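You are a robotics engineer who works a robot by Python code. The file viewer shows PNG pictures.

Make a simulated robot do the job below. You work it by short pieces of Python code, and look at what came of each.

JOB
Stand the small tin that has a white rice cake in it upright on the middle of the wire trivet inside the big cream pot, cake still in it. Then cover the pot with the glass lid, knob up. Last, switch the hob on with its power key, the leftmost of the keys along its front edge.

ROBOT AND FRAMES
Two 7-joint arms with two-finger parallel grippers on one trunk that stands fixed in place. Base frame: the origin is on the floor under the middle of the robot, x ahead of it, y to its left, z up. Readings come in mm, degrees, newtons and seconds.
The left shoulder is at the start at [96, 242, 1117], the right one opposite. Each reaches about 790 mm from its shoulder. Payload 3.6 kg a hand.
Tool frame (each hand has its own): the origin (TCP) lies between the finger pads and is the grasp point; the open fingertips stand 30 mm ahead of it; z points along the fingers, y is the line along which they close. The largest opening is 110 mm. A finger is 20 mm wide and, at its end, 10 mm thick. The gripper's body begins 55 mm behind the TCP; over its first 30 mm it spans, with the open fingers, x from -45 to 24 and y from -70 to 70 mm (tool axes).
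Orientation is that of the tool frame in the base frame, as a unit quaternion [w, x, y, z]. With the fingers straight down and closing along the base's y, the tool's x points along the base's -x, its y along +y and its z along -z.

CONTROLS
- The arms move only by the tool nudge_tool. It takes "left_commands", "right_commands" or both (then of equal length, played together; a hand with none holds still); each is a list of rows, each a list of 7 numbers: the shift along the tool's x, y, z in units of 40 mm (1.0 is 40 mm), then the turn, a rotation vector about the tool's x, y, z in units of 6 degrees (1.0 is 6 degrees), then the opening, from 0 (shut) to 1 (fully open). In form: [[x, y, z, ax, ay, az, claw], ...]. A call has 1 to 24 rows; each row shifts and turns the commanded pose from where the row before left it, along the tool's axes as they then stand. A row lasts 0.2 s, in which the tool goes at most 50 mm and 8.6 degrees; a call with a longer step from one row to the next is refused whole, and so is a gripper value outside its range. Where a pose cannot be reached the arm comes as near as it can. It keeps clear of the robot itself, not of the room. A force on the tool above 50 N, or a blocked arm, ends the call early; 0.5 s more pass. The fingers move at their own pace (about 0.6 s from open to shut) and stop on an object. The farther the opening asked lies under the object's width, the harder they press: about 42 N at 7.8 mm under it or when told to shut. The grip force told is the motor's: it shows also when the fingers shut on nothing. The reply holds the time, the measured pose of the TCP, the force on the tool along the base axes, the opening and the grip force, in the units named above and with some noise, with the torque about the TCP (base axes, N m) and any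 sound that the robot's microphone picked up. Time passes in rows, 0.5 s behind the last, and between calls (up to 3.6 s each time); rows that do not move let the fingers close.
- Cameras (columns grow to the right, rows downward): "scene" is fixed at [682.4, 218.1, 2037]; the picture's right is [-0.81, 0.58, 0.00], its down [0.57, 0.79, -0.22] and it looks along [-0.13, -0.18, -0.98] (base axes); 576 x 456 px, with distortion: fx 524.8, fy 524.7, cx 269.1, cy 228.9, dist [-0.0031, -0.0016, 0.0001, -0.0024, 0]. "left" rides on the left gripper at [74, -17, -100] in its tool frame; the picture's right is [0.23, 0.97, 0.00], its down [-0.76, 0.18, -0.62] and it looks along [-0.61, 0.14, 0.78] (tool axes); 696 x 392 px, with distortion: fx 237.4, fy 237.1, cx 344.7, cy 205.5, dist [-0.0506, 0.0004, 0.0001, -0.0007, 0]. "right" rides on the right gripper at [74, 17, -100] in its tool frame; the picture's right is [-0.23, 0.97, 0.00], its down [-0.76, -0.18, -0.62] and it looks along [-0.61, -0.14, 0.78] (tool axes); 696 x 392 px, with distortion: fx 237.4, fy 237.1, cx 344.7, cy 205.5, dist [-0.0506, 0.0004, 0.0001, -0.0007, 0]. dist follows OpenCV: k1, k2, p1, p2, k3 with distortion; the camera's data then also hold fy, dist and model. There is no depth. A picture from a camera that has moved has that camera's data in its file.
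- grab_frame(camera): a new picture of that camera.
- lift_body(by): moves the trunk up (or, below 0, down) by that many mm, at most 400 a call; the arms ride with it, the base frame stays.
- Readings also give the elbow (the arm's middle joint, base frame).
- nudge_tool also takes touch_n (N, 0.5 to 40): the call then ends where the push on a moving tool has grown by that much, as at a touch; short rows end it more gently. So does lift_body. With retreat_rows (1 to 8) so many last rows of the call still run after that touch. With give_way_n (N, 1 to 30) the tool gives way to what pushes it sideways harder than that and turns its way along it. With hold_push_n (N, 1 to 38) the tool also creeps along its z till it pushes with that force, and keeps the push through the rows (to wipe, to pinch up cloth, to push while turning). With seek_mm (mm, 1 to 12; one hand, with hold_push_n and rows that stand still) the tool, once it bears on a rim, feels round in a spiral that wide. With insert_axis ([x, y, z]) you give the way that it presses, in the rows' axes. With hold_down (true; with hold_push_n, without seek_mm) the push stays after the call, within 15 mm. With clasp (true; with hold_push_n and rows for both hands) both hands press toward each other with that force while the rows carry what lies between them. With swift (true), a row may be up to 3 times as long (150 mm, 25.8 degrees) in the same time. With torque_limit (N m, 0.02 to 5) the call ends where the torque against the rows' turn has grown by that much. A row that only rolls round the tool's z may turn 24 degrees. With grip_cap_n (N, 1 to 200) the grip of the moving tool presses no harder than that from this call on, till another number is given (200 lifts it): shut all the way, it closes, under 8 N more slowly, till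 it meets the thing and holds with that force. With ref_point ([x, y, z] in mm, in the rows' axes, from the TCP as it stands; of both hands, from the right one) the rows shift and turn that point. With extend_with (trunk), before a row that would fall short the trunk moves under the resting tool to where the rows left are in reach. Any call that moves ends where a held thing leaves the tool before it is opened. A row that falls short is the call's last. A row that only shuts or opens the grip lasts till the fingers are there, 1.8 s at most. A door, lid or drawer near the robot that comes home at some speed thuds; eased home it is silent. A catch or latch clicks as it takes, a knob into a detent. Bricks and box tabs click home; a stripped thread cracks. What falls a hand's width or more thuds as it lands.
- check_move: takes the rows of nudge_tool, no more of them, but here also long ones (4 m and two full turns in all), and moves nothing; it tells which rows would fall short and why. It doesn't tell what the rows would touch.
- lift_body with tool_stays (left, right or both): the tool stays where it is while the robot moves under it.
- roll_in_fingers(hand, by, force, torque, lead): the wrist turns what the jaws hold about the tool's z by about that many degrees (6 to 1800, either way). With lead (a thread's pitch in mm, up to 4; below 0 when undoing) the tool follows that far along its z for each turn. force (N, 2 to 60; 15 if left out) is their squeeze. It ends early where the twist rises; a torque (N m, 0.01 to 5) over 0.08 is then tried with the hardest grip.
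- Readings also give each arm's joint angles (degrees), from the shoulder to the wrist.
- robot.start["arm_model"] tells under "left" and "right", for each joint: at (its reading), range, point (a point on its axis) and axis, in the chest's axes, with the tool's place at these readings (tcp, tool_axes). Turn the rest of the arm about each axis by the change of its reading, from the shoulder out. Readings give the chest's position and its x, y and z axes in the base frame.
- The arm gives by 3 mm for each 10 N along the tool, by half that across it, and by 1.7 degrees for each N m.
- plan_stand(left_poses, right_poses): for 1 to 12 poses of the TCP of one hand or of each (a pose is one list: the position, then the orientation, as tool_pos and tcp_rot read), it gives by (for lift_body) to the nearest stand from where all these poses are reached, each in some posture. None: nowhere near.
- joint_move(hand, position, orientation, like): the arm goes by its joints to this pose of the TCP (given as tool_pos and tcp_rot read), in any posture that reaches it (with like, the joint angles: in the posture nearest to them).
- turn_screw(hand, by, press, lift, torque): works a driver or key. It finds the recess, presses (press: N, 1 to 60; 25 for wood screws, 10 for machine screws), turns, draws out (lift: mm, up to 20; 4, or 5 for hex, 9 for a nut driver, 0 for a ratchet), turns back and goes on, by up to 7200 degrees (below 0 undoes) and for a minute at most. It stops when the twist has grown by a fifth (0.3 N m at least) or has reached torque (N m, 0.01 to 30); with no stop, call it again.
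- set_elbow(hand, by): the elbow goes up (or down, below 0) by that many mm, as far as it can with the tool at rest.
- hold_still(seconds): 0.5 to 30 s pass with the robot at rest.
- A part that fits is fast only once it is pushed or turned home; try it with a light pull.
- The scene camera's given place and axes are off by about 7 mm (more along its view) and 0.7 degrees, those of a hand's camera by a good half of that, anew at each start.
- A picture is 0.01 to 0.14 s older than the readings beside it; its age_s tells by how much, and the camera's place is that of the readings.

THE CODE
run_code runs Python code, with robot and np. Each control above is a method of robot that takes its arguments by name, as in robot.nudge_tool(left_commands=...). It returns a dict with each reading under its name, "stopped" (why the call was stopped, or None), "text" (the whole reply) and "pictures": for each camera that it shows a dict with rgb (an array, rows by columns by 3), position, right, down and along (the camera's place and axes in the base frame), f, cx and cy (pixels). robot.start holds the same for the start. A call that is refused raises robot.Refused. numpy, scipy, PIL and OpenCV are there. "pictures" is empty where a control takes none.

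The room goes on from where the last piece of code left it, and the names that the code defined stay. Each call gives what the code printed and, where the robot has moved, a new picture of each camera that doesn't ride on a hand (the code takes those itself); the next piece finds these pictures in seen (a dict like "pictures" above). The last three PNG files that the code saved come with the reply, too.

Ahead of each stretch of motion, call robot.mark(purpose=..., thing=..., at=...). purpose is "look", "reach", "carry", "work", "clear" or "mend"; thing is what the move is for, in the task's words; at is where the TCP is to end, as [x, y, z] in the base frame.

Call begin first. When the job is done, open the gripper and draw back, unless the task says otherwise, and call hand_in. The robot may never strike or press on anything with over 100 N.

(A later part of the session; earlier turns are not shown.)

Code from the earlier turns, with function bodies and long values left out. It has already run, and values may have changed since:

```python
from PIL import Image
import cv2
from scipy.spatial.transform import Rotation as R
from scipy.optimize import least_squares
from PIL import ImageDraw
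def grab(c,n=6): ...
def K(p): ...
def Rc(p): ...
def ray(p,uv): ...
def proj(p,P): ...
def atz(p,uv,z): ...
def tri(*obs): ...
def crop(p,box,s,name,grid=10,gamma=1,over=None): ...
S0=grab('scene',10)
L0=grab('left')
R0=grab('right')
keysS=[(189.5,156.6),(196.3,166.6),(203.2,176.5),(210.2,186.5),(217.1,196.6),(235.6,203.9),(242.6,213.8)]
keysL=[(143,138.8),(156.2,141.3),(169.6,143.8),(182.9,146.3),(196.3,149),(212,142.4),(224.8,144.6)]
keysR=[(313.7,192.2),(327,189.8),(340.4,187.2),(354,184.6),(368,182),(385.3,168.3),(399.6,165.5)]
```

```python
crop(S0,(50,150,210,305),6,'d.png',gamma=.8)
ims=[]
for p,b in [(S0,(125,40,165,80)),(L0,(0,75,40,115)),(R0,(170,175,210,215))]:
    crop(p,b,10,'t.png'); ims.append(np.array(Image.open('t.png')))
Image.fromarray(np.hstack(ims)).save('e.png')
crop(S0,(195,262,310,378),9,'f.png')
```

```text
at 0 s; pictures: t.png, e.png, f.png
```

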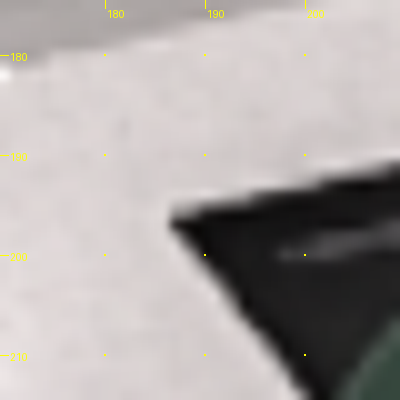

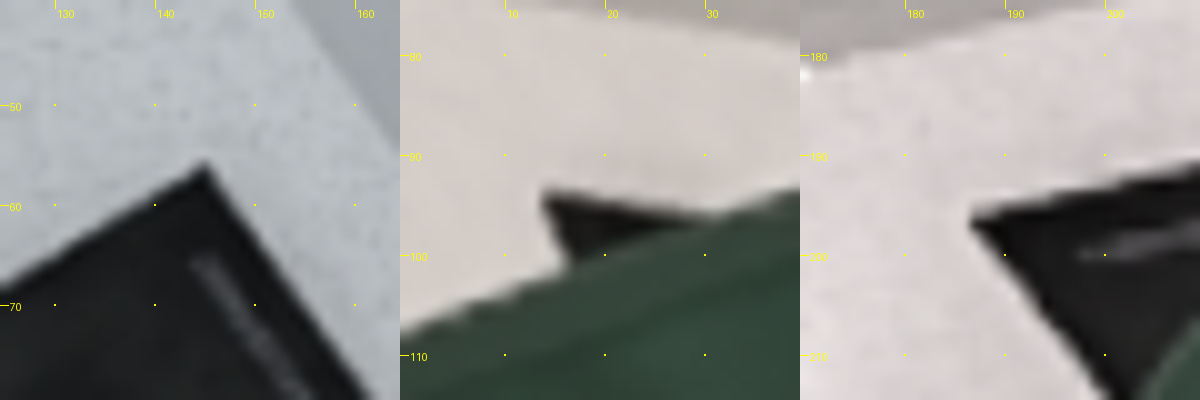

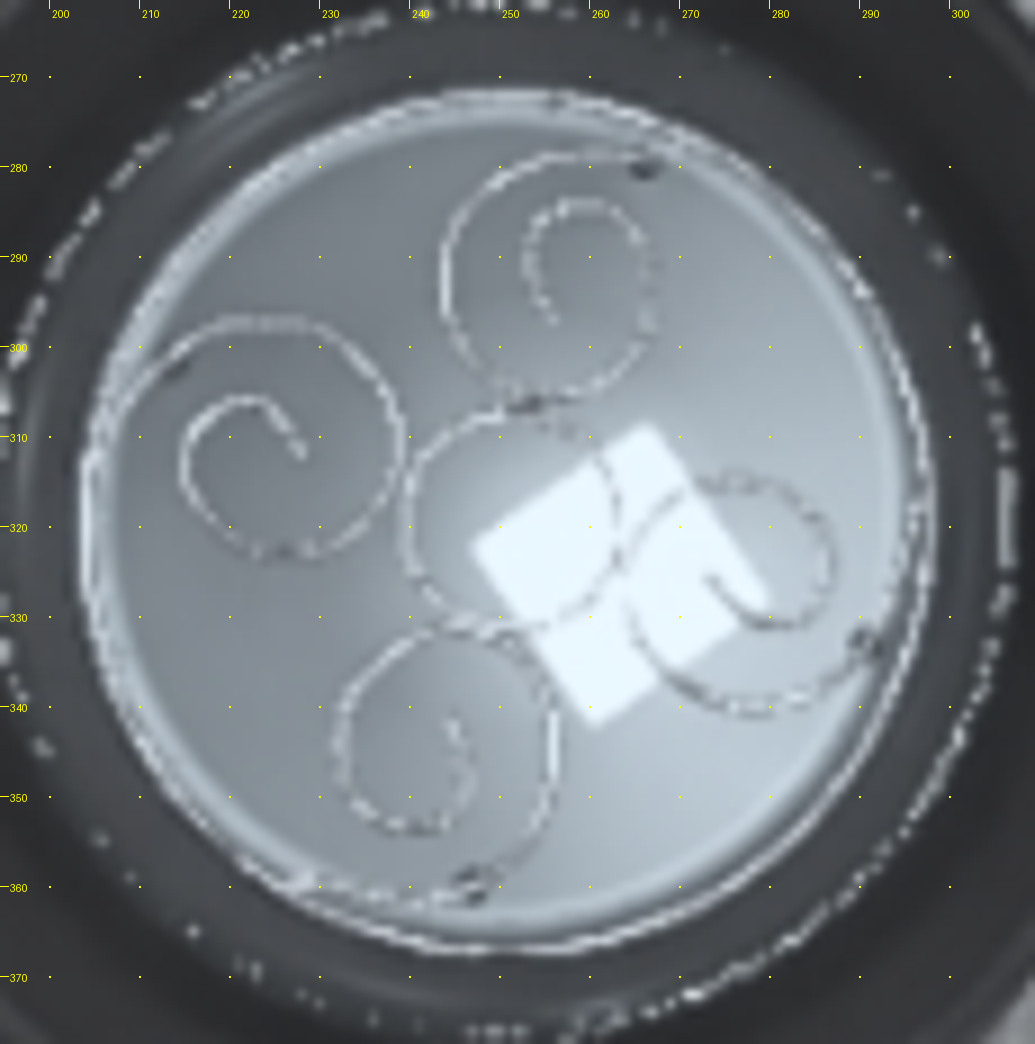

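View /workdir/runs/start0/d.png

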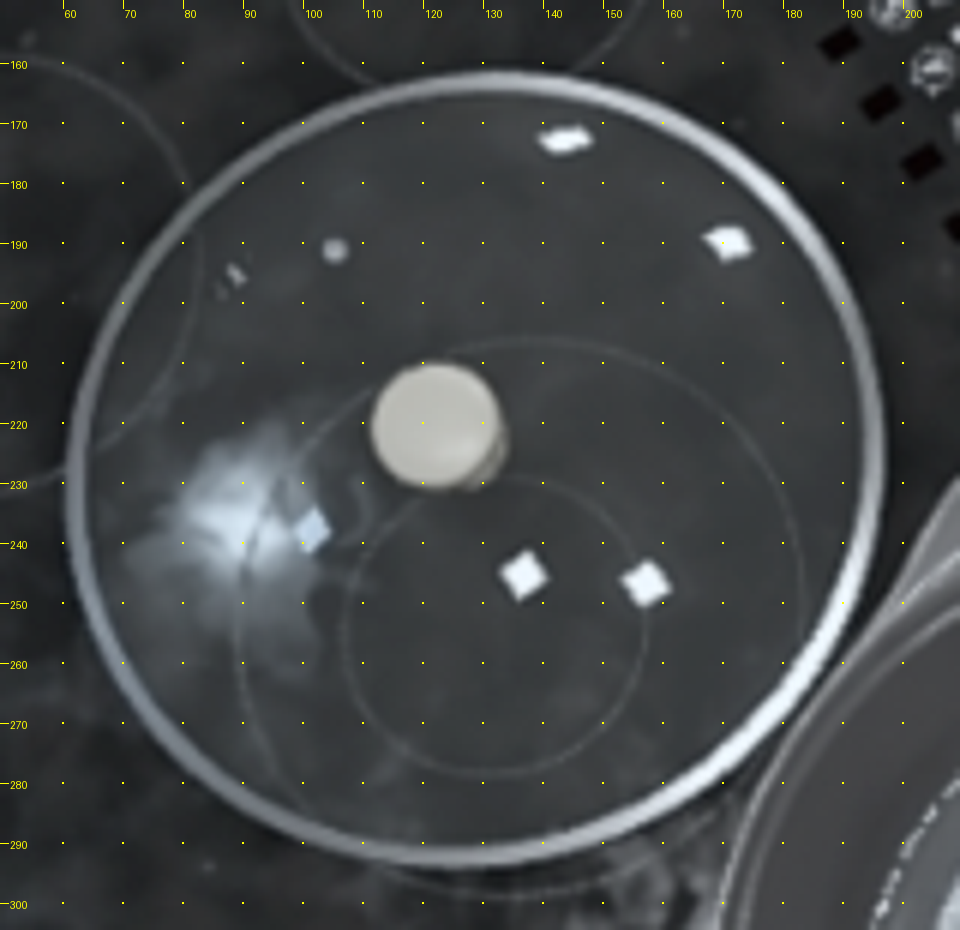

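```python
S0['cam']='scene';L0['cam']='left';R0['cam']='right'
def corr(p,d):
    q=dict(p); M=Rc(p); M2=R.from_rotvec(np.radians(d[3:])).as_matrix()@M
    q['position']=np.array(p['position'])+M.T@d[:3]; q['right'],q['down'],q['along']=M2; return q
pts={}  # name: (obs, onhob)
for i,(a,b,c) in enumerate(zip(keysS,keysL,keysR)): pts[f'k{i}']=([(S0,a),(L0,b),(R0,c)],True)
pts['corner']=([(S0,(145.1,55.4)),(L0,(13.3,93.2)),(R0,(186.2,195.8))],True)
pts['power']=([(S0,(251.8,226.5)),(R0,(418.1,162))],True)
pts['cross']=([(S0,(367.8,363)),(L0,(413.5,184.5)),(R0,(651,122))],False)
pts['triv']=([(S0,(251.3,319.2)),(L0,(310,208.3))],False)
circ={}
circ['trivring']=([(S0,[(250,272),(204,318),(250,367),(297.7,320),(217,351.5),(284.5,352.5),(284,286.5)]),(L0,[(270,206),(271.6,191),(281.5,181),(276,220),(285,228),(349,208),(333,231.5),(347.5,198)]),(R0,[(552,176),(550,191),(544,203),(474,232.5),(468,230.5)])],[640,160,930,100])
circ['potrim']=([(S0,[(168.5,316),(172,292),(177,361),(195,384),(328.7,318),(324,287),(309,262),(293,249),(322,351),(310,371)]),(L0,[(280,175.8),(300,175.3),(320,178.2),(337,186),(350,193.5),(367,208.5),(373,222)]),(R0,[(520,169),(540,161),(560,156.5),(580,155),(600,158),(617,171)])],[640,160,1050,150])
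circ['lid']=([(S0,[(132,161.2),(60.3,230),(126,294),(197,226),(80,183.3),(180,180.5),(79.5,276.5),(176,275)]),(L0,[(162,163),(140,167),(126,183),(190,169)]),(R0,[(363,204.5),(330,211.5),(305,232),(400,213),(417,232)])],[760,-200,915,145])
def BA(verbose=True,extra=None):
    names=list(pts);cn=list(circ)
    x0=np.r_[np.zeros(18),906,np.concatenate([tri(*pts[n][0])[0] for n in names]),np.concatenate([circ[n][1] for n in cn])]
    def un(x):
        D={'scene':x[:6],'left':x[6:12],'right':x[12:18]}
        P={n:x[19+3*i:22+3*i] for i,n in enumerate(names)}; o=19+3*len(names)
        C={n:x[o+4*i:o+4*i+4] for i,n in enumerate(cn)}
        return D,x[18],P,C
    def res(x,det=False):
        D,zh,P,C=un(x); out={}
        out['prior']=np.r_[D['scene']/[4,4,7,.4,.4,.4],D['left']/[2.3,2.3,3.5,.23,.23,.23],D['right']/[2.3,2.3,3.5,.23,.23,.23]]
        cache={}
        def cp(p):
            if id(p) not in cache: cache[id(p)]=corr(p,D[p['cam']])
            return cache[id(p)]
        for n in names:
            s=1.5 if n=='cross' else .5
            r=[(proj(cp(p),P[n])[0]-uv)/s for p,uv in pts[n][0]]
            if pts[n][1]: r.append([(P[n][2]-zh)/(1.5 if n=='corner' else .2)])
            out[n]=np.concatenate(r)
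        for n in cn:
            c=C[n];r=[]
            for p,uvs in circ[n][0]:
                q=cp(p)
                for uv in uvs:
                    X=atz(q,uv,c[2]); v=X[:2]-c[:2]; v/=np.linalg.norm(v)
                    Y=np.r_[c[:2]+v*c[3],c[2]]; ab=proj(q,[Y,Y+[-v[1],v[0],0]]); t=ab[1]-ab[0]; t/=np.linalg.norm(t)
                    e=np.array(uv)-ab[0]; r.append((e[0]*t[1]-e[1]*t[0])/.7)
            out[n]=np.array(r)
        if extra: out['extra']=np.array(extra(D,zh,P,C))
        return out if det else np.concatenate(list(out.values()))
    s=least_squares(res,x0,loss='soft_l1',f_scale=2)
    D,zh,P,C=un(s.x); sd=np.sqrt(np.diag(np.linalg.pinv(s.jac.T@s.jac))); _,zs,Ps,Cs=un(sd)
    if verbose:
        o=res(s.x,True); print(D,zh,zs)
        for n in names: print(n,P[n],Ps[n],np.abs(o[n]).max().round(1))
        for n in cn: print(n,C[n],Cs[n],np.abs(o[n]).max().round(1))
    return D,zh,P,C
circ['tintop']=([(S0,[(349.5,369),(366,350.5),(384.7,370),(369,387.8),(355,382),(379,356)]),(L0,[(400.6,184),(404,175),(412,170),(422,169),(405,194)]),(R0,[(625.5,130),(630,119),(638,109),(650,101.5),(629,139),(660,100)])],[535,365,950,35])
D,zh,P,C=BA()
```

```text
{'scene': array([-1.17, -3.11,  5.52, -0.05, -0.13,  0.59]), 'left': array([ 2.29,  1.85, -3.92,  0.03,  0.39, -0.11]), 'right': array([-0.92, -0.73,  5.37,  0.  , -0.07,  0.19])} 910.890823398099 5.476443910854921
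k0 [ 585.26 -226.95  910.89] [3.77 3.31 5.48] 0.2
k1 [ 585.53 -198.53  910.89] [3.75 3.12 5.48] 0.2
k2 [ 585.58 -170.11  910.89] [3.74 2.94 5.48] 0.2
k3 [ 585.6  -141.76  910.88] [3.72 2.78 5.48] 0.3
k4 [ 585.93 -113.26  910.88] [3.72 2.64 5.48] 0.4
k5 [562.07 -76.13 910.9 ] [3.55 2.47 5.48] 0.6
k6 [561.8  -48.84 910.9 ] [3.54 2.4  5.48] 0.9
corner [ 532.65 -497.81  910.35] [3.73 5.57 5.67] 0.7
power [561.95 -13.22 910.9 ] [3.57 2.37 5.48] 0.2
cross [535.93 356.5  963.58] [3.86 4.49 5.98] 0.3
triv [676.46 152.23 932.18] [4.32 2.71 5.72] 0.1
trivring [676.36 150.82 932.12  96.74] [4.26 2.67 5.44 0.99] 1.0
potrim [ 678.08  148.69 1029.26  153.4 ] [4.1  2.55 4.42 1.44] 2.8
lid [ 780.16 -165.94  917.64  148.33] [5.15 3.16 5.67 1.42] 1.6
tintop [541.88 368.17 946.31  35.47] [3.51 3.91 5.31 0.53] 1.1
at 0 s; pictures: none, as the robot has not moved
```

```python
circ['plate']=([(S0,[(346,328.2),(370,336),(385,355),(389.7,375),(382,400),(365,416),(345,420.3),(322,412),(307,394)]),(L0,[(362.7,190),(367,175),(385,159),(410,153),(430,161),(395,217),(415,213.5),(375,213)]),(R0,[(570,146),(580,124),(600,102.5),(625,88.5),(648,84),(664,94),(640,155),(625,166)])],[572,352,920,95])
D,zh,P,C=BA(False);print(C)
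Sc=corr(S0,D['scene']);Lc=corr(L0,D['left']);Rc0=corr(R0,D['right'])
def ring(c,r,z,n=90):
    t=np.linspace(0,2*np.pi,n,endpoint=False); return np.c_[c[0]+r*np.cos(t),c[1]+r*np.sin(t),np.full(n,z)]
t=C['tintop']
crop(R0,(560,70,696,180),8,'c.png',over=[(proj(Rc0,ring(t,t[3],t[2])),'red'),(proj(Rc0,ring(t,t[3]-1,t[2]-35)),'blue')])
for z in (960,970,980,990,1000):
    print(z,atz(Sc,(122,220.4),z),np.linalg.norm(atz(Sc,(111.3,220.4),z)-atz(Sc,(132.7,220.4),z)))
print('handle',[atz(Sc,uv,1029) for uv in [(208,230),(220,222),(235,220),(250,227),(262,415),(285,411)]])
def ori(yaw,tilt):
    # fingers lean forward (along yaw) by tilt
    return R.from_euler('z',yaw,degrees=True)*R.from_euler('y',-tilt,degrees=True)*R.from_quat([0,1,0,0])
def q(Rr): x=Rr.as_quat(); return [x[3],x[0],x[1],x[2]]
def toR(qq): return R.from_quat([qq[1],qq[2],qq[3],qq[0]])
print(ori(0,30).as_matrix())
for tl in (0,10,20,30):
    print(tl,robot.plan_stand(left_poses=[[542,368,950]+q(ori(0,tl)),[677,151,970]+q(ori(-10,tl)),[677,151,1100]+q(ori(-10,tl))])['text'])
for tl in (0,15,30,40,50,60):
    print(tl,robot.plan_stand(right_poses=[[780,-166,975]+q(ori(6,tl)),[678,149,1090]+q(ori(34,tl)),[678,149,1130]+q(ori(34,tl))])['text'])
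```

```text
{'trivring': array([675.88, 150.97, 932.2 ,  96.75]), 'potrim': array([ 677.61,  148.83, 1029.64,  153.36]), 'lid': array([ 779.85, -165.51,  917.84,  148.26]), 'tintop': array([541.33, 368.03, 946.61,  35.47]), 'plate': array([578.32, 353.36, 919.8 ,  90.63])}
960 [ 782.03 -169.57  960.  ] 44.67443836442234
970 [ 781.09 -166.    970.  ] 44.258018328906765
980 [ 780.16 -162.44  980.  ] 43.841598293391094
990 [ 779.22 -158.87  990.  ] 43.42517825787564
1000 [ 778.28 -155.3  1000.  ] 43.008758222360036
handle [array([ 648.14,  -32.66, 1029.  ]), array([ 619.96,  -32.63, 1029.  ]), array([ 593.56,  -19.16, 1029.  ]), array([ 577.37,    9.31, 1029.  ]), array([ 757.59,  310.56, 1029.  ]), array([ 719.39,  328.93, 1029.  ])]
[[-0.87  0.    0.5 ]
 [ 0.    1.    0.  ]
 [-0.5   0.   -0.87]]
0 by: None
10 by: None
20 by: -100.0
30 by: -100.0
0 by: None
15 by: None
30 by: None
40 by: None
50 by: -100.0
60 by: -100.0
at 0 s; pictures: scene, c.png
```

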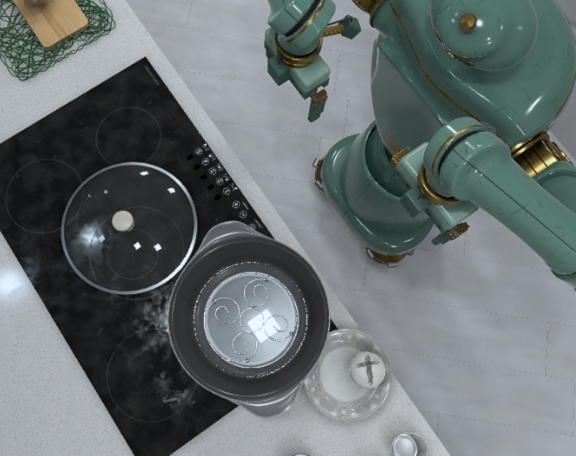

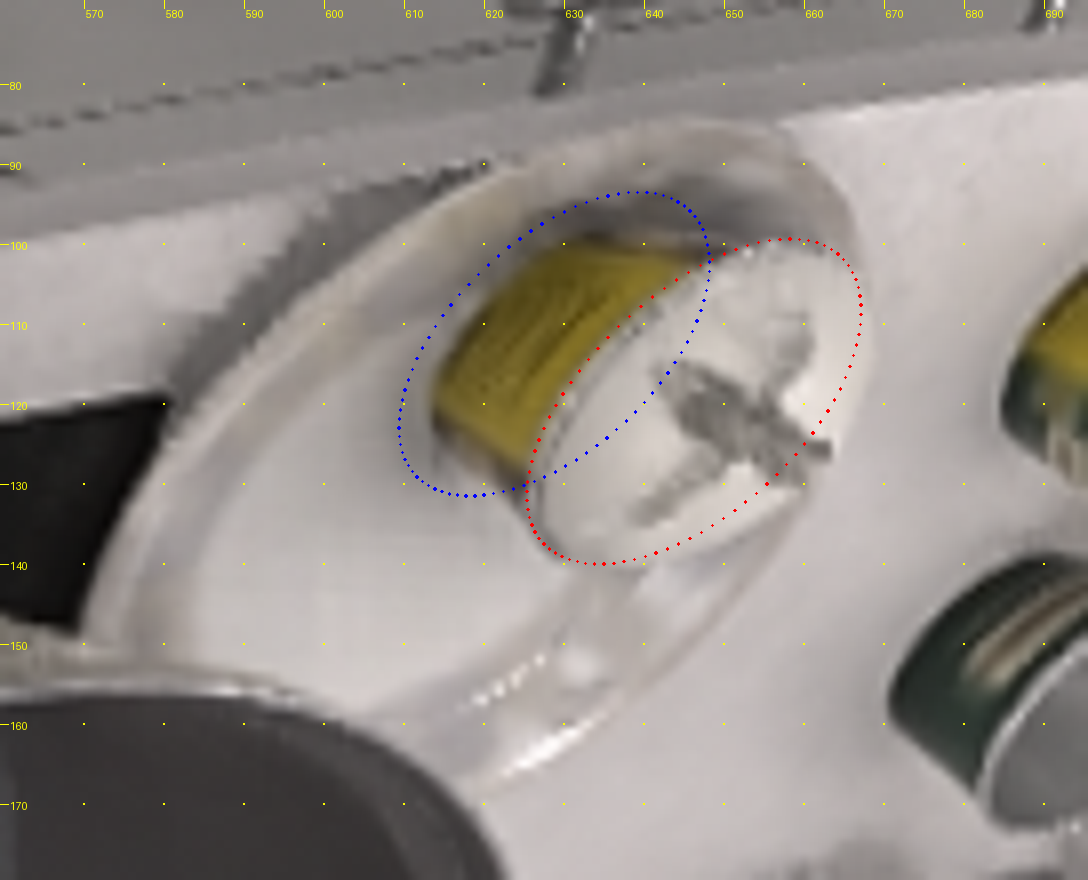

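```python
def state(): return robot.grab_frame(camera='scene')
st=robot.start
print(state().keys())
def rows_between(p0,R0_,p1,R1,g,n=1):
    out=[];dR=(R0_.inv()*R1).as_rotvec()
    for i in range(n):
        Ri=R0_*R.from_rotvec(dR*i/n)
        out.append(list(Ri.inv().apply((np.array(p1,float)-p0)/n)/40)+list(np.degrees(dR)/n/6)+[g])
    return out
def pose(s,h): return np.array(s[h+'_tool_pos'],float),toR(s[h+'_tcp_rot'])
def chk(h,wps,s=None,n=1):
    p,Rr=pose(s or st,h); rows=[]
    for p1,R1 in wps:
        rows+=rows_between(p,Rr,p1,R1,1,n); p=np.array(p1,float);Rr=R1
    return robot.check_move(**{h+'_commands':[[float(x) for x in r] for r in rows]})
for tl in (0,10,15,20,25,30):
    r=chk('left',[([530,368,1080],ori(0,tl)),([542,368,950],ori(0,tl)),([542,368,1100],ori(0,tl)),([677,151,1100],ori(-10,tl)),([677,151,970],ori(-10,tl))])
    print(tl,r['text'])
print(r.keys())
for tl in (30,40,50,60,70):
    r=chk('right',[([720,-166,1080],ori(6,tl)),([780,-166,970],ori(6,tl)),([770,-166,1130],ori(6,tl)),([677,151,1130],ori(34,tl)),([677,151,1080],ori(34,tl))])
    print(tl,r['text'])
```

```text
dict_keys(['stopped', 'text', 'taken', 'pictures'])
0 left hand would fall short: row 1, 2, 3, 4, 5 (row 1: joint 7 at its end (1 is at the shoulder); short by 260.0 mm and 1.0 degrees; another posture of the arm reaches the last pose; with extend_with the robot looks for a place from which the rows are in reach)
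10 left hand would fall short: row 1, 2, 3, 4, 5 (row 1: joint 7 at its end (1 is at the shoulder); short by 147.0 mm and 5.0 degrees; another posture of the arm reaches the last pose; with extend_with the robot looks for a place from which the rows are in reach)
15 left hand would fall short: row 1, 3, 4, 5 (row 1: joint 1, 3, 7 at its end (1 is at the shoulder); short by 46.0 mm and 2.0 degrees; another posture of the arm reaches the last pose; with extend_with the robot looks for a place from which the rows are in reach)
20 left hand would fall short: row 4 (row 4: joint 7 at its end (1 is at the shoulder); short by 58.0 mm and 3.0 degrees; another posture of the arm reaches the last pose; with extend_with the robot looks for a place from which the rows are in reach)
25 every row is in reach
30 every row is in reach
dict_keys(['stopped', 'text', 'every row is in reach', 'pictures'])
30 right hand would fall short: row 2, 3, 4, 5 (row 2: joint 7 at its end (1 is at the shoulder); short by 37.0 mm and 0.0 degrees; no clear posture reaches the last pose from here; it does with the tool turned by [17.0, -25.0, 0.0] degrees about the base axes; with extend_with the robot looks for a place from which the rows are in reach)
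40 right hand would fall short: row 3, 4, 5 (row 3: joint 7 at its end (1 is at the shoulder); short by 8.0 mm and 0.0 degrees; another posture of the arm reaches the last pose; with extend_with the robot looks for a place from which the rows are in reach)
50 every row is in reach
60 every row is in reach
70 right hand would fall short: row 2, 3 (row 2: joint 5 at its end (1 is at the shoulder); short by 96.0 mm and 0.0 degrees; another posture of the arm reaches the last pose; with extend_with the robot looks for a place from which the rows are in reach)
at 0 s; pictures: scene
```

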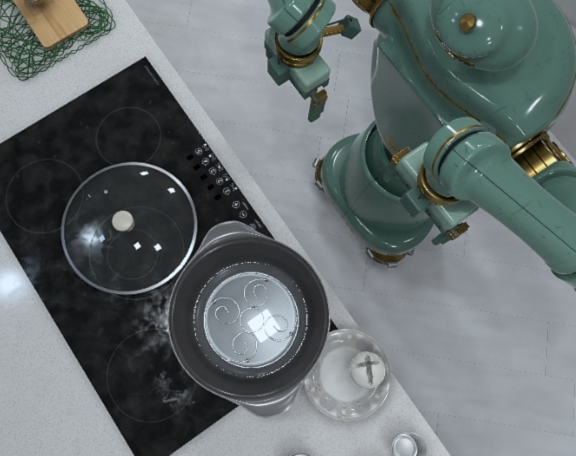

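```python
def ori(yaw,tilt,roll=0):
    return R.from_euler('z',yaw,degrees=True)*R.from_euler('y',-tilt,degrees=True)*R.from_quat([0,1,0,0])*R.from_euler('z',roll,degrees=True)
for tl in (0,5,10,15,20,25):
    r=chk('left',[([450,270,1180],ori(0,tl/2,-90)),([520,368,1080],ori(0,tl,-180)),([542,368,950],ori(0,tl,180)),([542,368,1100],ori(0,tl,180)),([677,151,1100],ori(-10,tl,180)),([677,151,970],ori(-10,tl,180))],n=3)
    print(tl,r['text'])
for tl in (30,35,40,45,50,60):
    r=chk('right',[([550,-140,1150],ori(0,tl/2,90)),([690,-175,1060],ori(6,tl,180)),([772,-166,970],ori(6,tl,180)),([760,-166,1130],ori(6,tl,180)),([670,146,1130],ori(34,tl,180)),([670,146,1080],ori(34,tl,180))],n=3)
    print(tl,r['text'])
```

```text
0 left hand would fall short: row 15 (row 15: the arm is stretched; short by 14.0 mm and 1.0 degrees; another posture of the arm reaches the last pose; with extend_with the robot looks for a place from which the rows are in reach)
5 every row is in reach
10 every row is in reach
15 every row is in reach
20 every row is in reach
25 every row is in reach
30 right hand would fall short: row 15, 16, 17, 18 (row 15: the arm is stretched; short by 84.0 mm and 7.0 degrees; no clear posture reaches the last pose from here; it does with the tool turned by [17.0, -25.0, 0.0] degrees about the base axes; with extend_with the robot looks for a place from which the rows are in reach)
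35 right hand would fall short: row 15 (row 15: joint 2 at its end (1 is at the shoulder); short by 13.0 mm and 1.0 degrees; another posture of the arm reaches the last pose; with extend_with the robot looks for a place from which the rows are in reach)
40 every row is in reach
45 every row is in reach
50 every row is in reach
60 every row is in reach
at 0 s; pictures: scene
```

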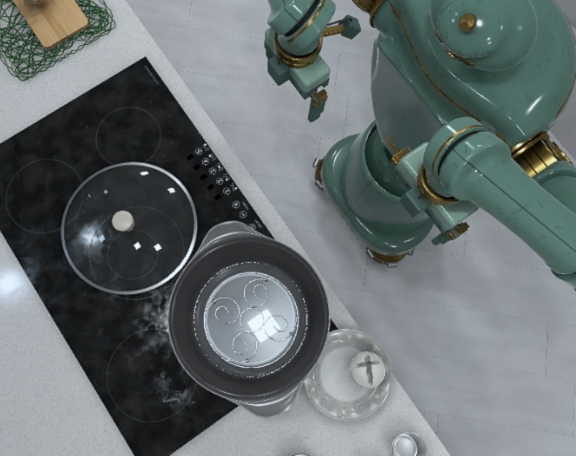

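```python
from scipy.interpolate import PchipInterpolator
def ease(n,k=2):
    w=np.ones(n)
    for i in range(min(k,n//2)): w[i]=w[-1-i]=(i+1.2)/(k+1)
    return np.cumsum(w)/w.sum()
def mkrows(h,poses,gs):
    p,Rr=pose(st,h); rows=[]
    if np.isscalar(gs): gs=[gs]*len(poses)
    for (p1,R1),g in zip(poses,gs):
        rows+=rows_between(p,Rr,p1,R1,g,1); p=np.array(p1,float);Rr=R1
    return [[float(x) for x in r] for r in rows]
def info(rows):
    a=np.array(rows); print(len(a),'rows; max step',np.linalg.norm(a[:,:3],axis=1).max()*40,'max turn',np.linalg.norm(a[:,3:6],axis=1).max()*6)
def show(r,h):
    print('stopped:',r['stopped'],'| t',r['time_s']); 
    for k in ('tool_pos','tcp_rot','ft_force','moment','grip_width','grasp_force','joint angles','elbow'): print('  ',k,r[h+'_'+k])
    for k in r:
        if not k.startswith(('left_','right_')) and k not in('stopped','text','pictures','time_s','chest axes'): print('  ',k,r[k])
        elif k.startswith(h) and k[len(h)+1:] not in ('tool_pos','tcp_rot','ft_force','moment','grip_width','grasp_force','joint angles','elbow'): print('  ',k,r[k])
def go(h,rows,**kw):
    global st
    r=robot.nudge_tool(**{h+'_commands':rows},**kw); st=r; show(r,h); return r
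def bez(Ps,s):
    Ps=[np.array(p,float) for p in Ps]
    while len(Ps)>1: Ps=[a*(1-s)+b*s for a,b in zip(Ps,Ps[1:])]
    return Ps[0]
RT=ori(-15,12,180); zt=RT.apply([0,0,1])
pre=np.array([538,369,950])-zt*75
p0,_=pose(st,'left')
poses=[(bez([p0,[480,360,1200],pre],s),ori(-15*s,12*min(1,s*1.5),-180*s)) for s in ease(24,3)]
rows=mkrows('left',poses,1);info(rows)
c=robot.check_move(left_commands=rows);print(c['text'])
if 'every row' in c['text']:
    robot.mark(purpose='reach',thing='small tin with the white rice cake',at=[float(x) for x in pre])
    r=go('left',rows); print(r['text'])
    L1=grab('left');L1['cam']='left'
    crop(L1,(0,0,696,392),2,'a.png',grid=50)
```

```text
24 rows; max step 20.208440480880263 max turn 7.8066513450955695
every row is in reach
stopped: None | t 5.9
   tool_pos [522.5, 373.0, 1022.6]
   tcp_rot [0.013, 0.986, -0.129, 0.101]
   ft_force [0.1, -0.5, -0.1]
   moment [-0.03, 0.01, 0.03]
   grip_width 109.9
   grasp_force 0.1
   joint angles [114.5, 67.9, -88.3, 101.9, -122.5, 110.4, -16.3]
   elbow [236.1, 517.9, 1146.2]
   left joints allow a turn about the tool's z of [160.0, -210.0]
   trunk travel left (down, up) [-234.0, 529.0]
   chest position [78.2, -0.2, 1120.7]
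time_s: 5.9
left_tool_pos: [522.5, 373.0, 1022.6]
left_tcp_rot: [0.013, 0.986, -0.129, 0.101]
left_ft_force: [0.1, -0.5, -0.1]
left_moment: [-0.03, 0.01, 0.03]
left_grip_width: 109.9
left_grasp_force: 0.1
left_joint angles: [114.5, 67.9, -88.3, 101.9, -122.5, 110.4, -16.3]
left_elbow: [236.1, 517.9, 1146.2]
right_tool_pos: [393.8, -115.9, 1215.5]
right_tcp_rot: [-0.001, 0.001, 1.0, 0.0]
right_ft_force: [0.2, -0.3, 0.2]
right_moment: [0.0, 0.01, 0.0]
right_grip_width: 109.8
right_grasp_force: 0.0
right_joint angles: [145.7, 30.2, -88.9, 99.0, -97.3, 133.2, -154.2]
right_elbow: [303.7, -374.0, 1313.5]
left joints allow a turn about the tool's z of: [160.0, -210.0]
trunk travel left (down, up): [-234.0, 529.0]
chest position: [78.2, -0.2, 1120.7]
chest axes: [[0.977, 0.0, -0.2134], [0.0, 1.0, -0.0001], [0.2134, 0.0001, 0.977]]
at 6 s; pictures: scene, a.png
```

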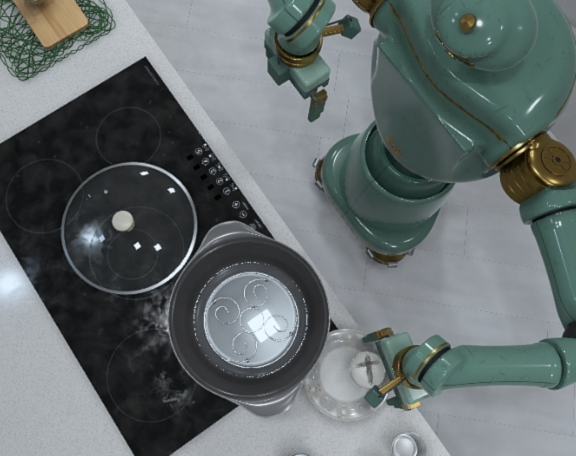

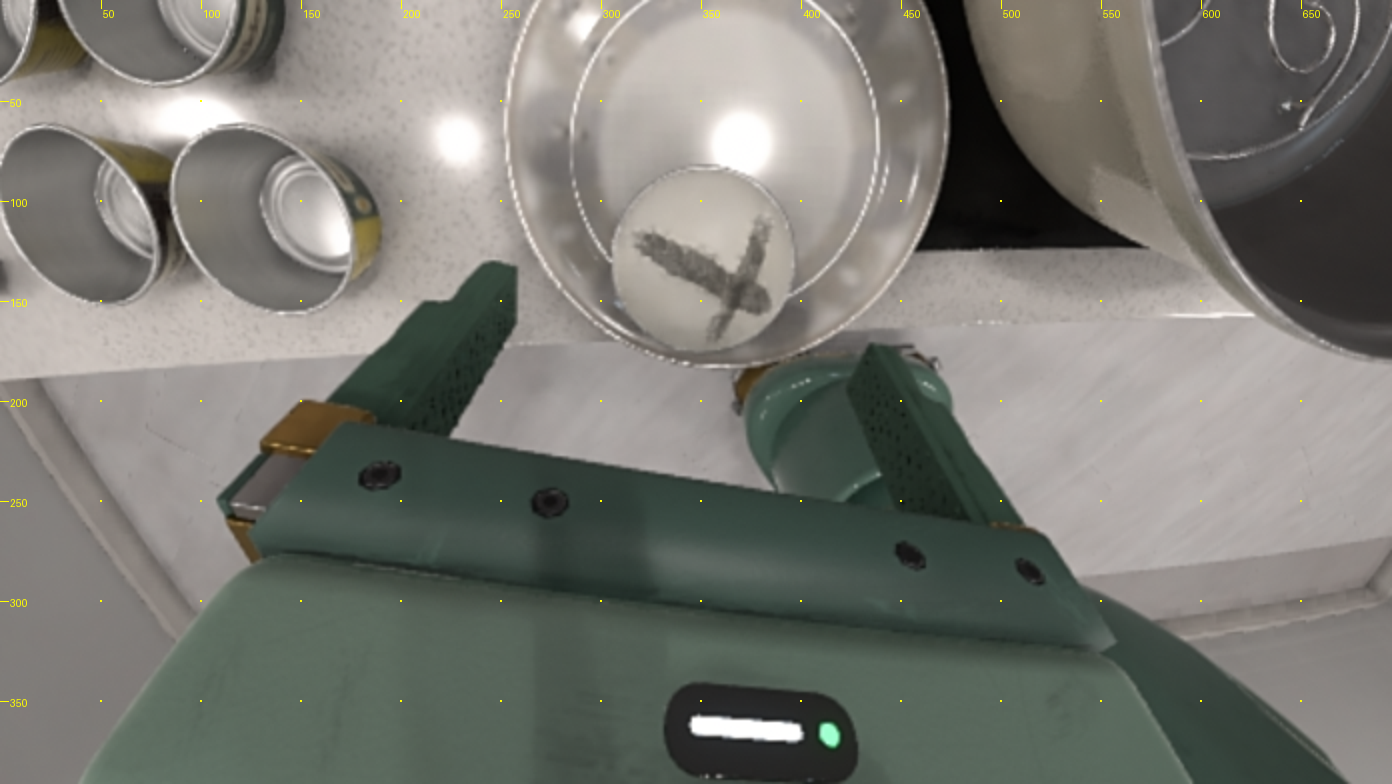

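```python
S1=grab('scene',10);S1['cam']='scene';R1=grab('right');R1['cam']='right'
crop(L1,(240,0,490,200),5,'a.png')
crop(S1,(335,315,445,425),9,'b.png')
crop(R1,(560,70,696,230),7,'c.png')
```

```text
at 6 s; pictures: a.png, b.png, c.png
```

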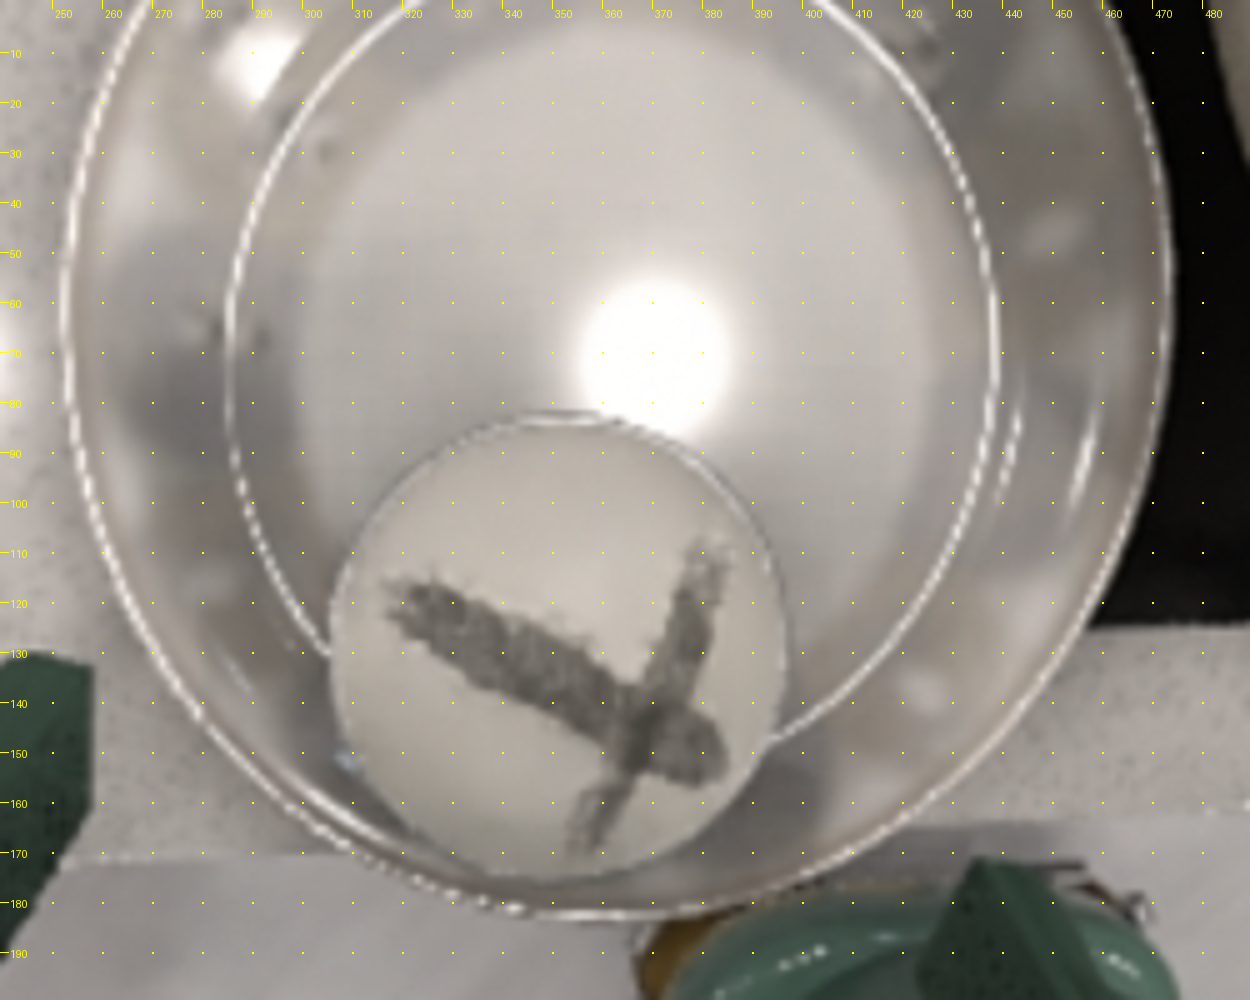

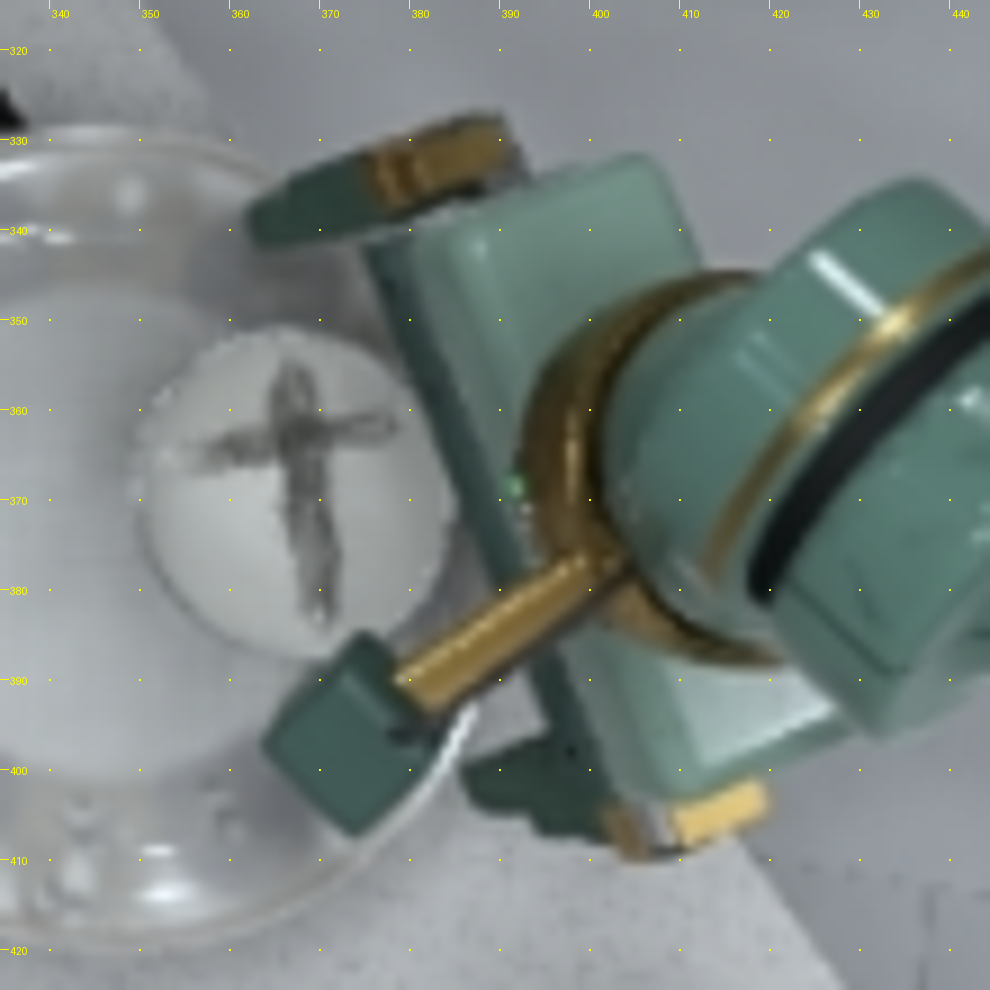

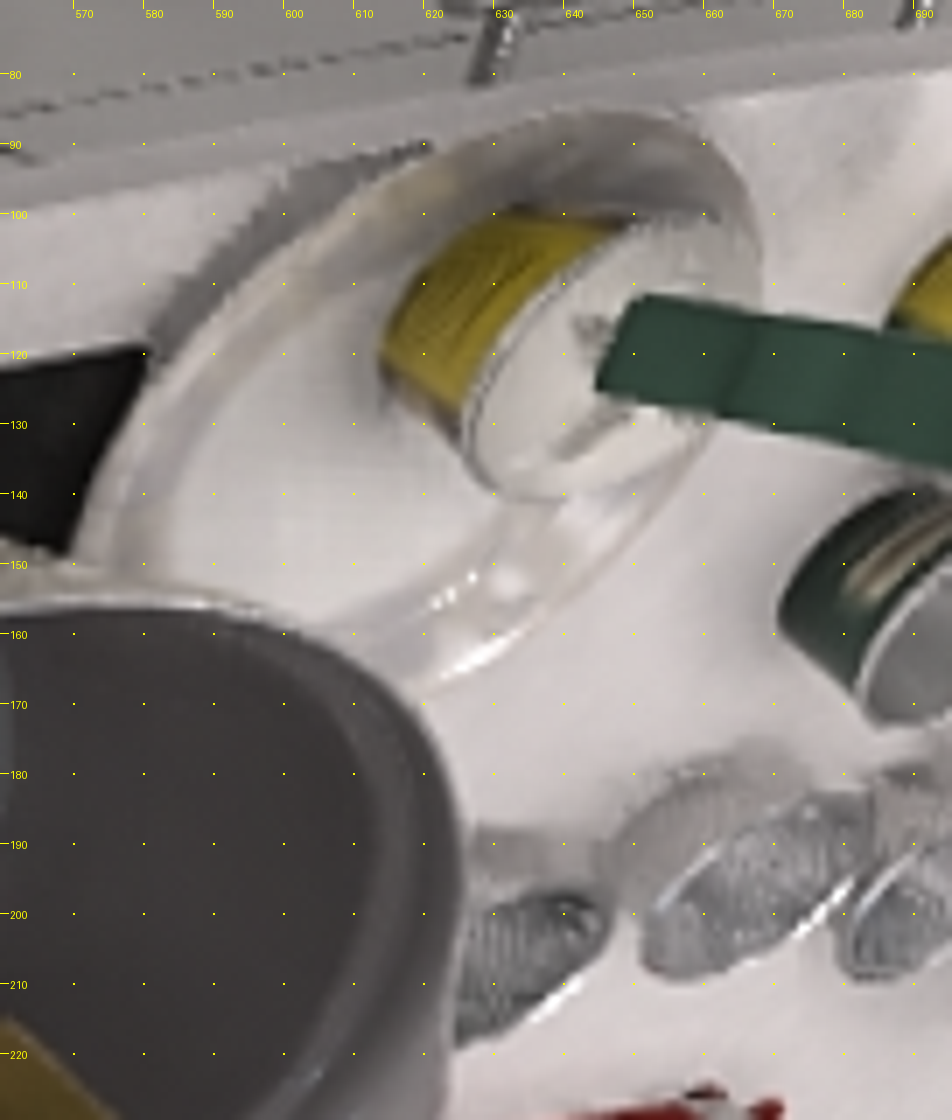

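```python
pts['cross'][0].append((L1,(367.5,146)))
circ['tintop'][0].append((L1,[(352,81.3),(305,130),(397.3,130),(348,175.8),(318,96),(385,97.5),(383,163),(320,164)]))
circ['plate'][0].append((L1,[(250.8,62),(263,3),(260,115),(288,155),(360,184.5),(420,163),(458,124),(474.5,60),(463,3)]))
circ['potrim'][0].append((L1,[(574,2),(583,60),(603,110),(640,160),(680,178)]))
circ['trivring'][0].append((L1,[(595,78),(625,77),(651,64),(680,35)]))
pL1,RL1=pose(st,'left')
known=[(R1,pL1+RL1.apply([0,57,30]),(647,118.5),1.5),(S1,pL1+RL1.apply([9,55,30]),(363,342.3),1),(S1,pL1+RL1.apply([9,-55,30]),(385.5,399.5),1)]
def extra(D,zh,P,C): return np.concatenate([(proj(corr(p,D[p['cam']]),X)[0]-uv)/s for p,X,uv,s in known])
D,zh,P,C=BA(False);print(D,zh,C,extra(D,zh,P,C))
D,zh,P,C=BA(True,extra);print(extra(D,zh,P,C))
for dd in (np.zeros(6),D['left']):
    print(proj(corr(L1,dd),[pL1+RL1.apply(v) for v in ([10,55,30],[-10,55,30],[10,-55,30],[-10,-55,30])]))
```

```text
{'scene': array([-3.02, -7.13, 15.73,  0.19, -0.33,  0.74]), 'left': array([ 0.25,  2.94, -2.23,  0.29,  0.2 , -0.21]), 'right': array([ 2.39,  0.73,  6.86,  0.07, -0.35,  0.  ])} 917.9678231152709 {'trivring': array([673.56, 151.92, 940.15,  95.29]), 'potrim': array([ 674.87,  148.87, 1036.04,  150.71]), 'lid': array([ 776.22, -159.52,  924.37,  145.77]), 'tintop': array([541.6 , 364.31, 956.13,  35.23]), 'plate': array([577.63, 350.75, 929.8 ,  89.77])} [ 0.66 -0.66  0.41  0.46 -0.11 -0.5 ]
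{'scene': array([-2.76, -6.88, 16.12,  0.18, -0.33,  0.75]), 'left': array([ 0.24,  3.38, -2.46,  0.27,  0.18, -0.21]), 'right': array([ 2.72,  0.81,  6.56,  0.08, -0.36,  0.  ])} 918.6449698650421 2.3572455226879163
k0 [ 584.26 -218.95  918.64] [1.87 2.26 2.37] 0.4
k1 [ 584.54 -191.12  918.64] [1.81 2.13 2.36] 0.2
k2 [ 584.6  -163.27  918.64] [1.74 2.   2.36] 0.3
k3 [ 584.63 -135.47  918.64] [1.68 1.88 2.36] 0.4
k4 [ 584.97 -107.51  918.64] [1.62 1.76 2.36] 0.4
k5 [561.53 -71.09 918.66] [1.48 1.6  2.36] 0.5
k6 [561.27 -44.3  918.67] [1.42 1.51 2.36] 0.9
corner [ 532.86 -484.56  917.04] [2.46 3.94 2.9 ] 1.1
power [561.33  -9.28 918.66] [1.41 1.45 2.36] 0.5
cross [534.83 353.76 972.87] [1.08 1.06 2.71] 0.4
triv [673.34 153.41 941.54] [1.45 1.18 3.01] 0.0
trivring [673.27 152.12 940.83  95.19] [1.07 0.97 1.99 0.56] 2.0
potrim [ 674.57  149.09 1036.57  150.57] [1.13 1.1  1.76 0.78] 3.6
lid [ 775.84 -159.03  925.03  145.62] [2.24 2.14 2.75 0.79] 1.7
tintop [541.43 364.3  956.75  35.19] [0.57 0.61 1.87 0.26] 1.7
plate [577.42 350.74 930.46  89.68] [0.64 0.57 1.91 0.49] 2.0
[ 0.36 -0.67  0.28  0.49 -0.23 -0.44]
[[430.08 174.09]
 [417.52 198.01]
 [256.97 136.99]
 [256.65 166.25]]
[[429.11 168.01]
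 [416.89 191.98]
 [258.59 131.75]
 [258.31 160.88]]
at 6 s; pictures: none, as the robot has not moved
```

```python
Sc=corr(S0,D['scene']);Lc=corr(L0,D['left']);Rc0=corr(R0,D['right'])
t=C['tintop']
ob=[(Rc0,uv) for uv in [(613.5,120),(616,113),(622,105),(628,100.5),(633,99),(614.5,125)]]+[(Lc,uv) for uv in [(401.5,174),(404,169.5),(409,166),(414,164.5)]]
f=lambda x:[np.linalg.norm(atz(p,uv,x[0])[:2]-t[:2])-x[1] for p,uv in ob]
s=least_squares(f,[918,30]);print(s.x,s.fun)
crop(R0,(590,80,680,150),12,'c.png',over=[(proj(Rc0,ring(t,t[3],t[2])),'red'),(proj(Rc0,ring(t,s.x[1],s.x[0])),'blue')])
crop(L1,(0,0,220,180),5,'a.png')
```

```text
[920.74  25.26] [-0.41 -0.78  0.31  0.91  0.17  0.17 -0.85 -0.6  -0.16  1.24]
at 6 s; pictures: c.png, a.png
```

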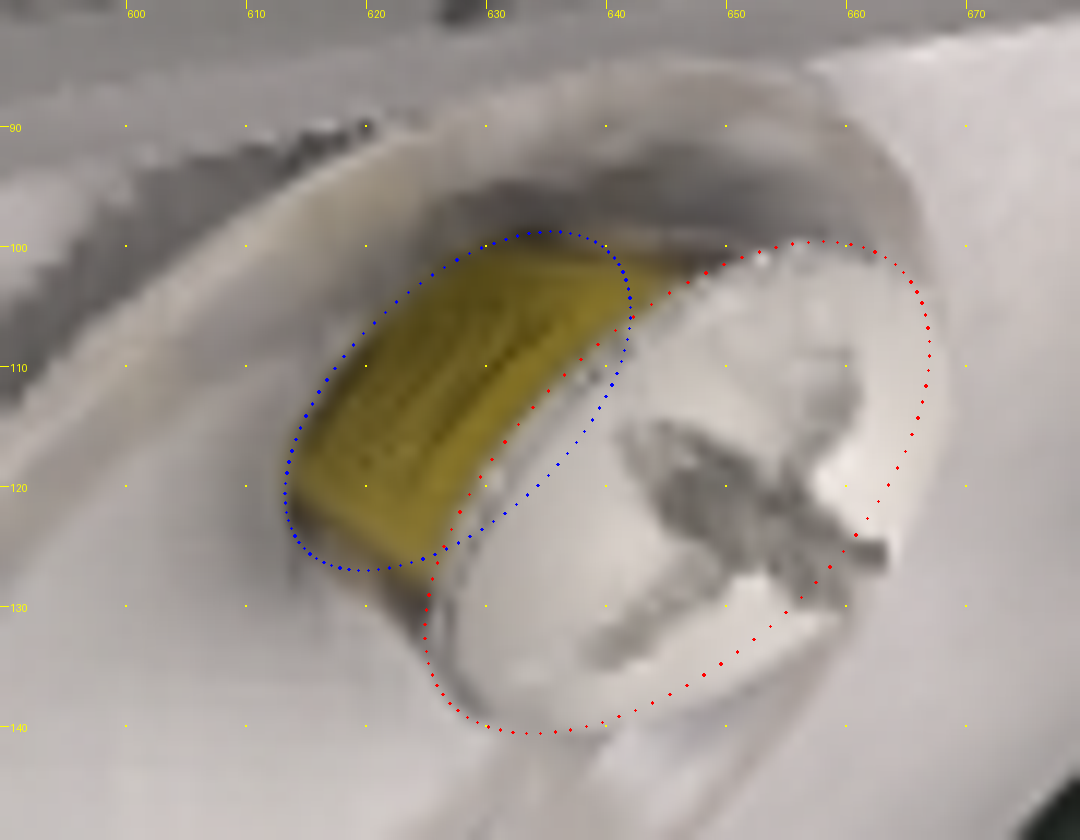

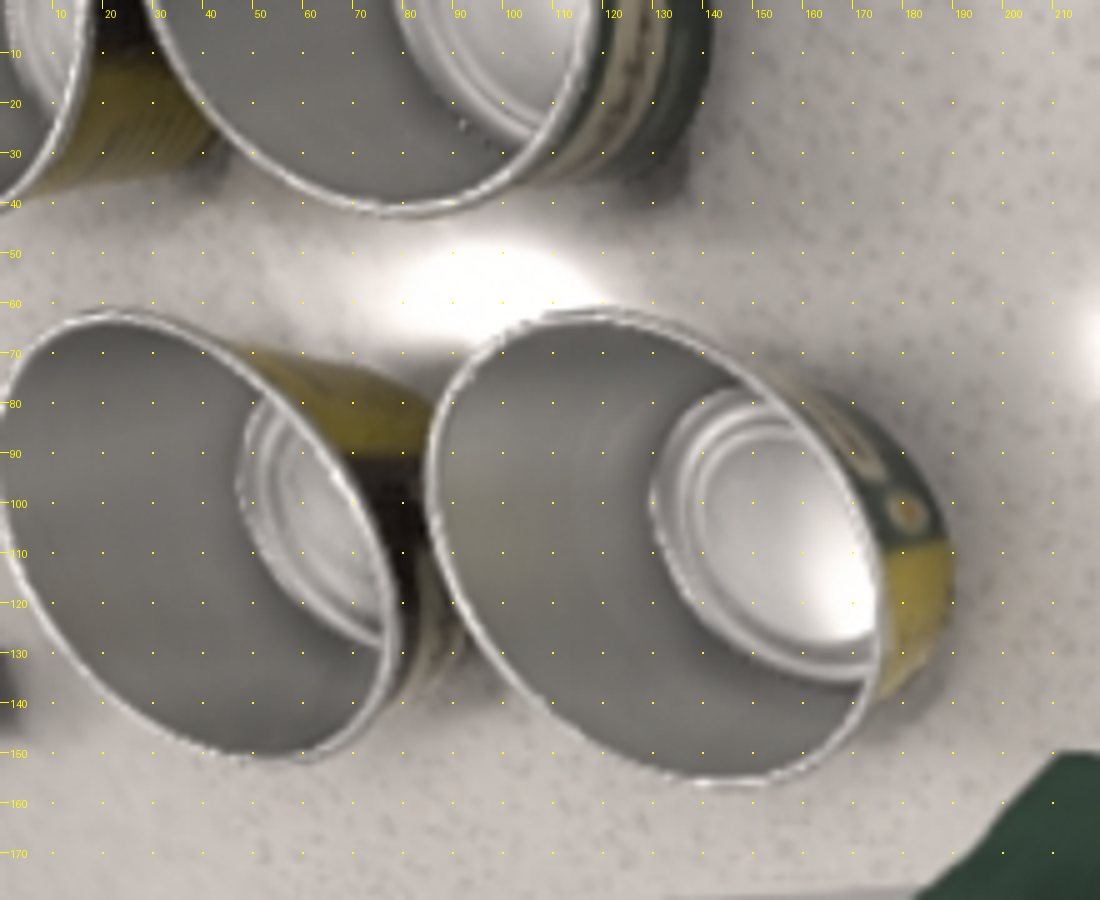

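```python
def line(h,p1,R1_,n,g,via=None,k=2):
    p0,Ra=pose(st,h); dR=(Ra.inv()*R1_).as_rotvec()
    poses=[(bez([p0]+(via or [])+[p1],s),Ra*R.from_rotvec(dR*s)) for s in ease(n,k)]
    rows=mkrows(h,poses,g); info(rows); return rows
gp=np.array([541.4,364.3,955])-zt*8
robot.mark(purpose='reach',thing='small tin with the white rice cake',at=[float(x) for x in gp])
r=go('left',line('left',gp,RT,8,0.88,via=[gp-zt*35]))
L2=grab('left');L2['cam']='left';R2=grab('right');R2['cam']='right'
crop(L2,(200,80,500,290),4,'a.png',grid=20,over=[(proj(corr(L2,D['left']),ring(t,t[3],t[2])),'red')])
crop(R2,(560,70,696,180),8,'c.png')
```

```text
8 rows; max step 10.552785764212846 max turn 0.05125730053360464
stopped: None | t 7.8
   tool_pos [541.0, 365.8, 964.4]
   tcp_rot [0.015, 0.986, -0.129, 0.104]
   ft_force [-0.8, 0.5, -0.2]
   moment [0.02, 0.02, -0.04]
   grip_width 97.0
   grasp_force 0.0
   joint angles [105.6, 66.1, -88.2, 100.5, -122.4, 100.0, -11.1]
   elbow [246.0, 514.7, 1130.9]
   left joints allow a turn about the tool's z of [160.0, -190.0]
   trunk travel left (down, up) [-234.0, 529.0]
   chest position [78.2, -0.1, 1120.7]
at 8 s; pictures: scene, a.png, c.png
```

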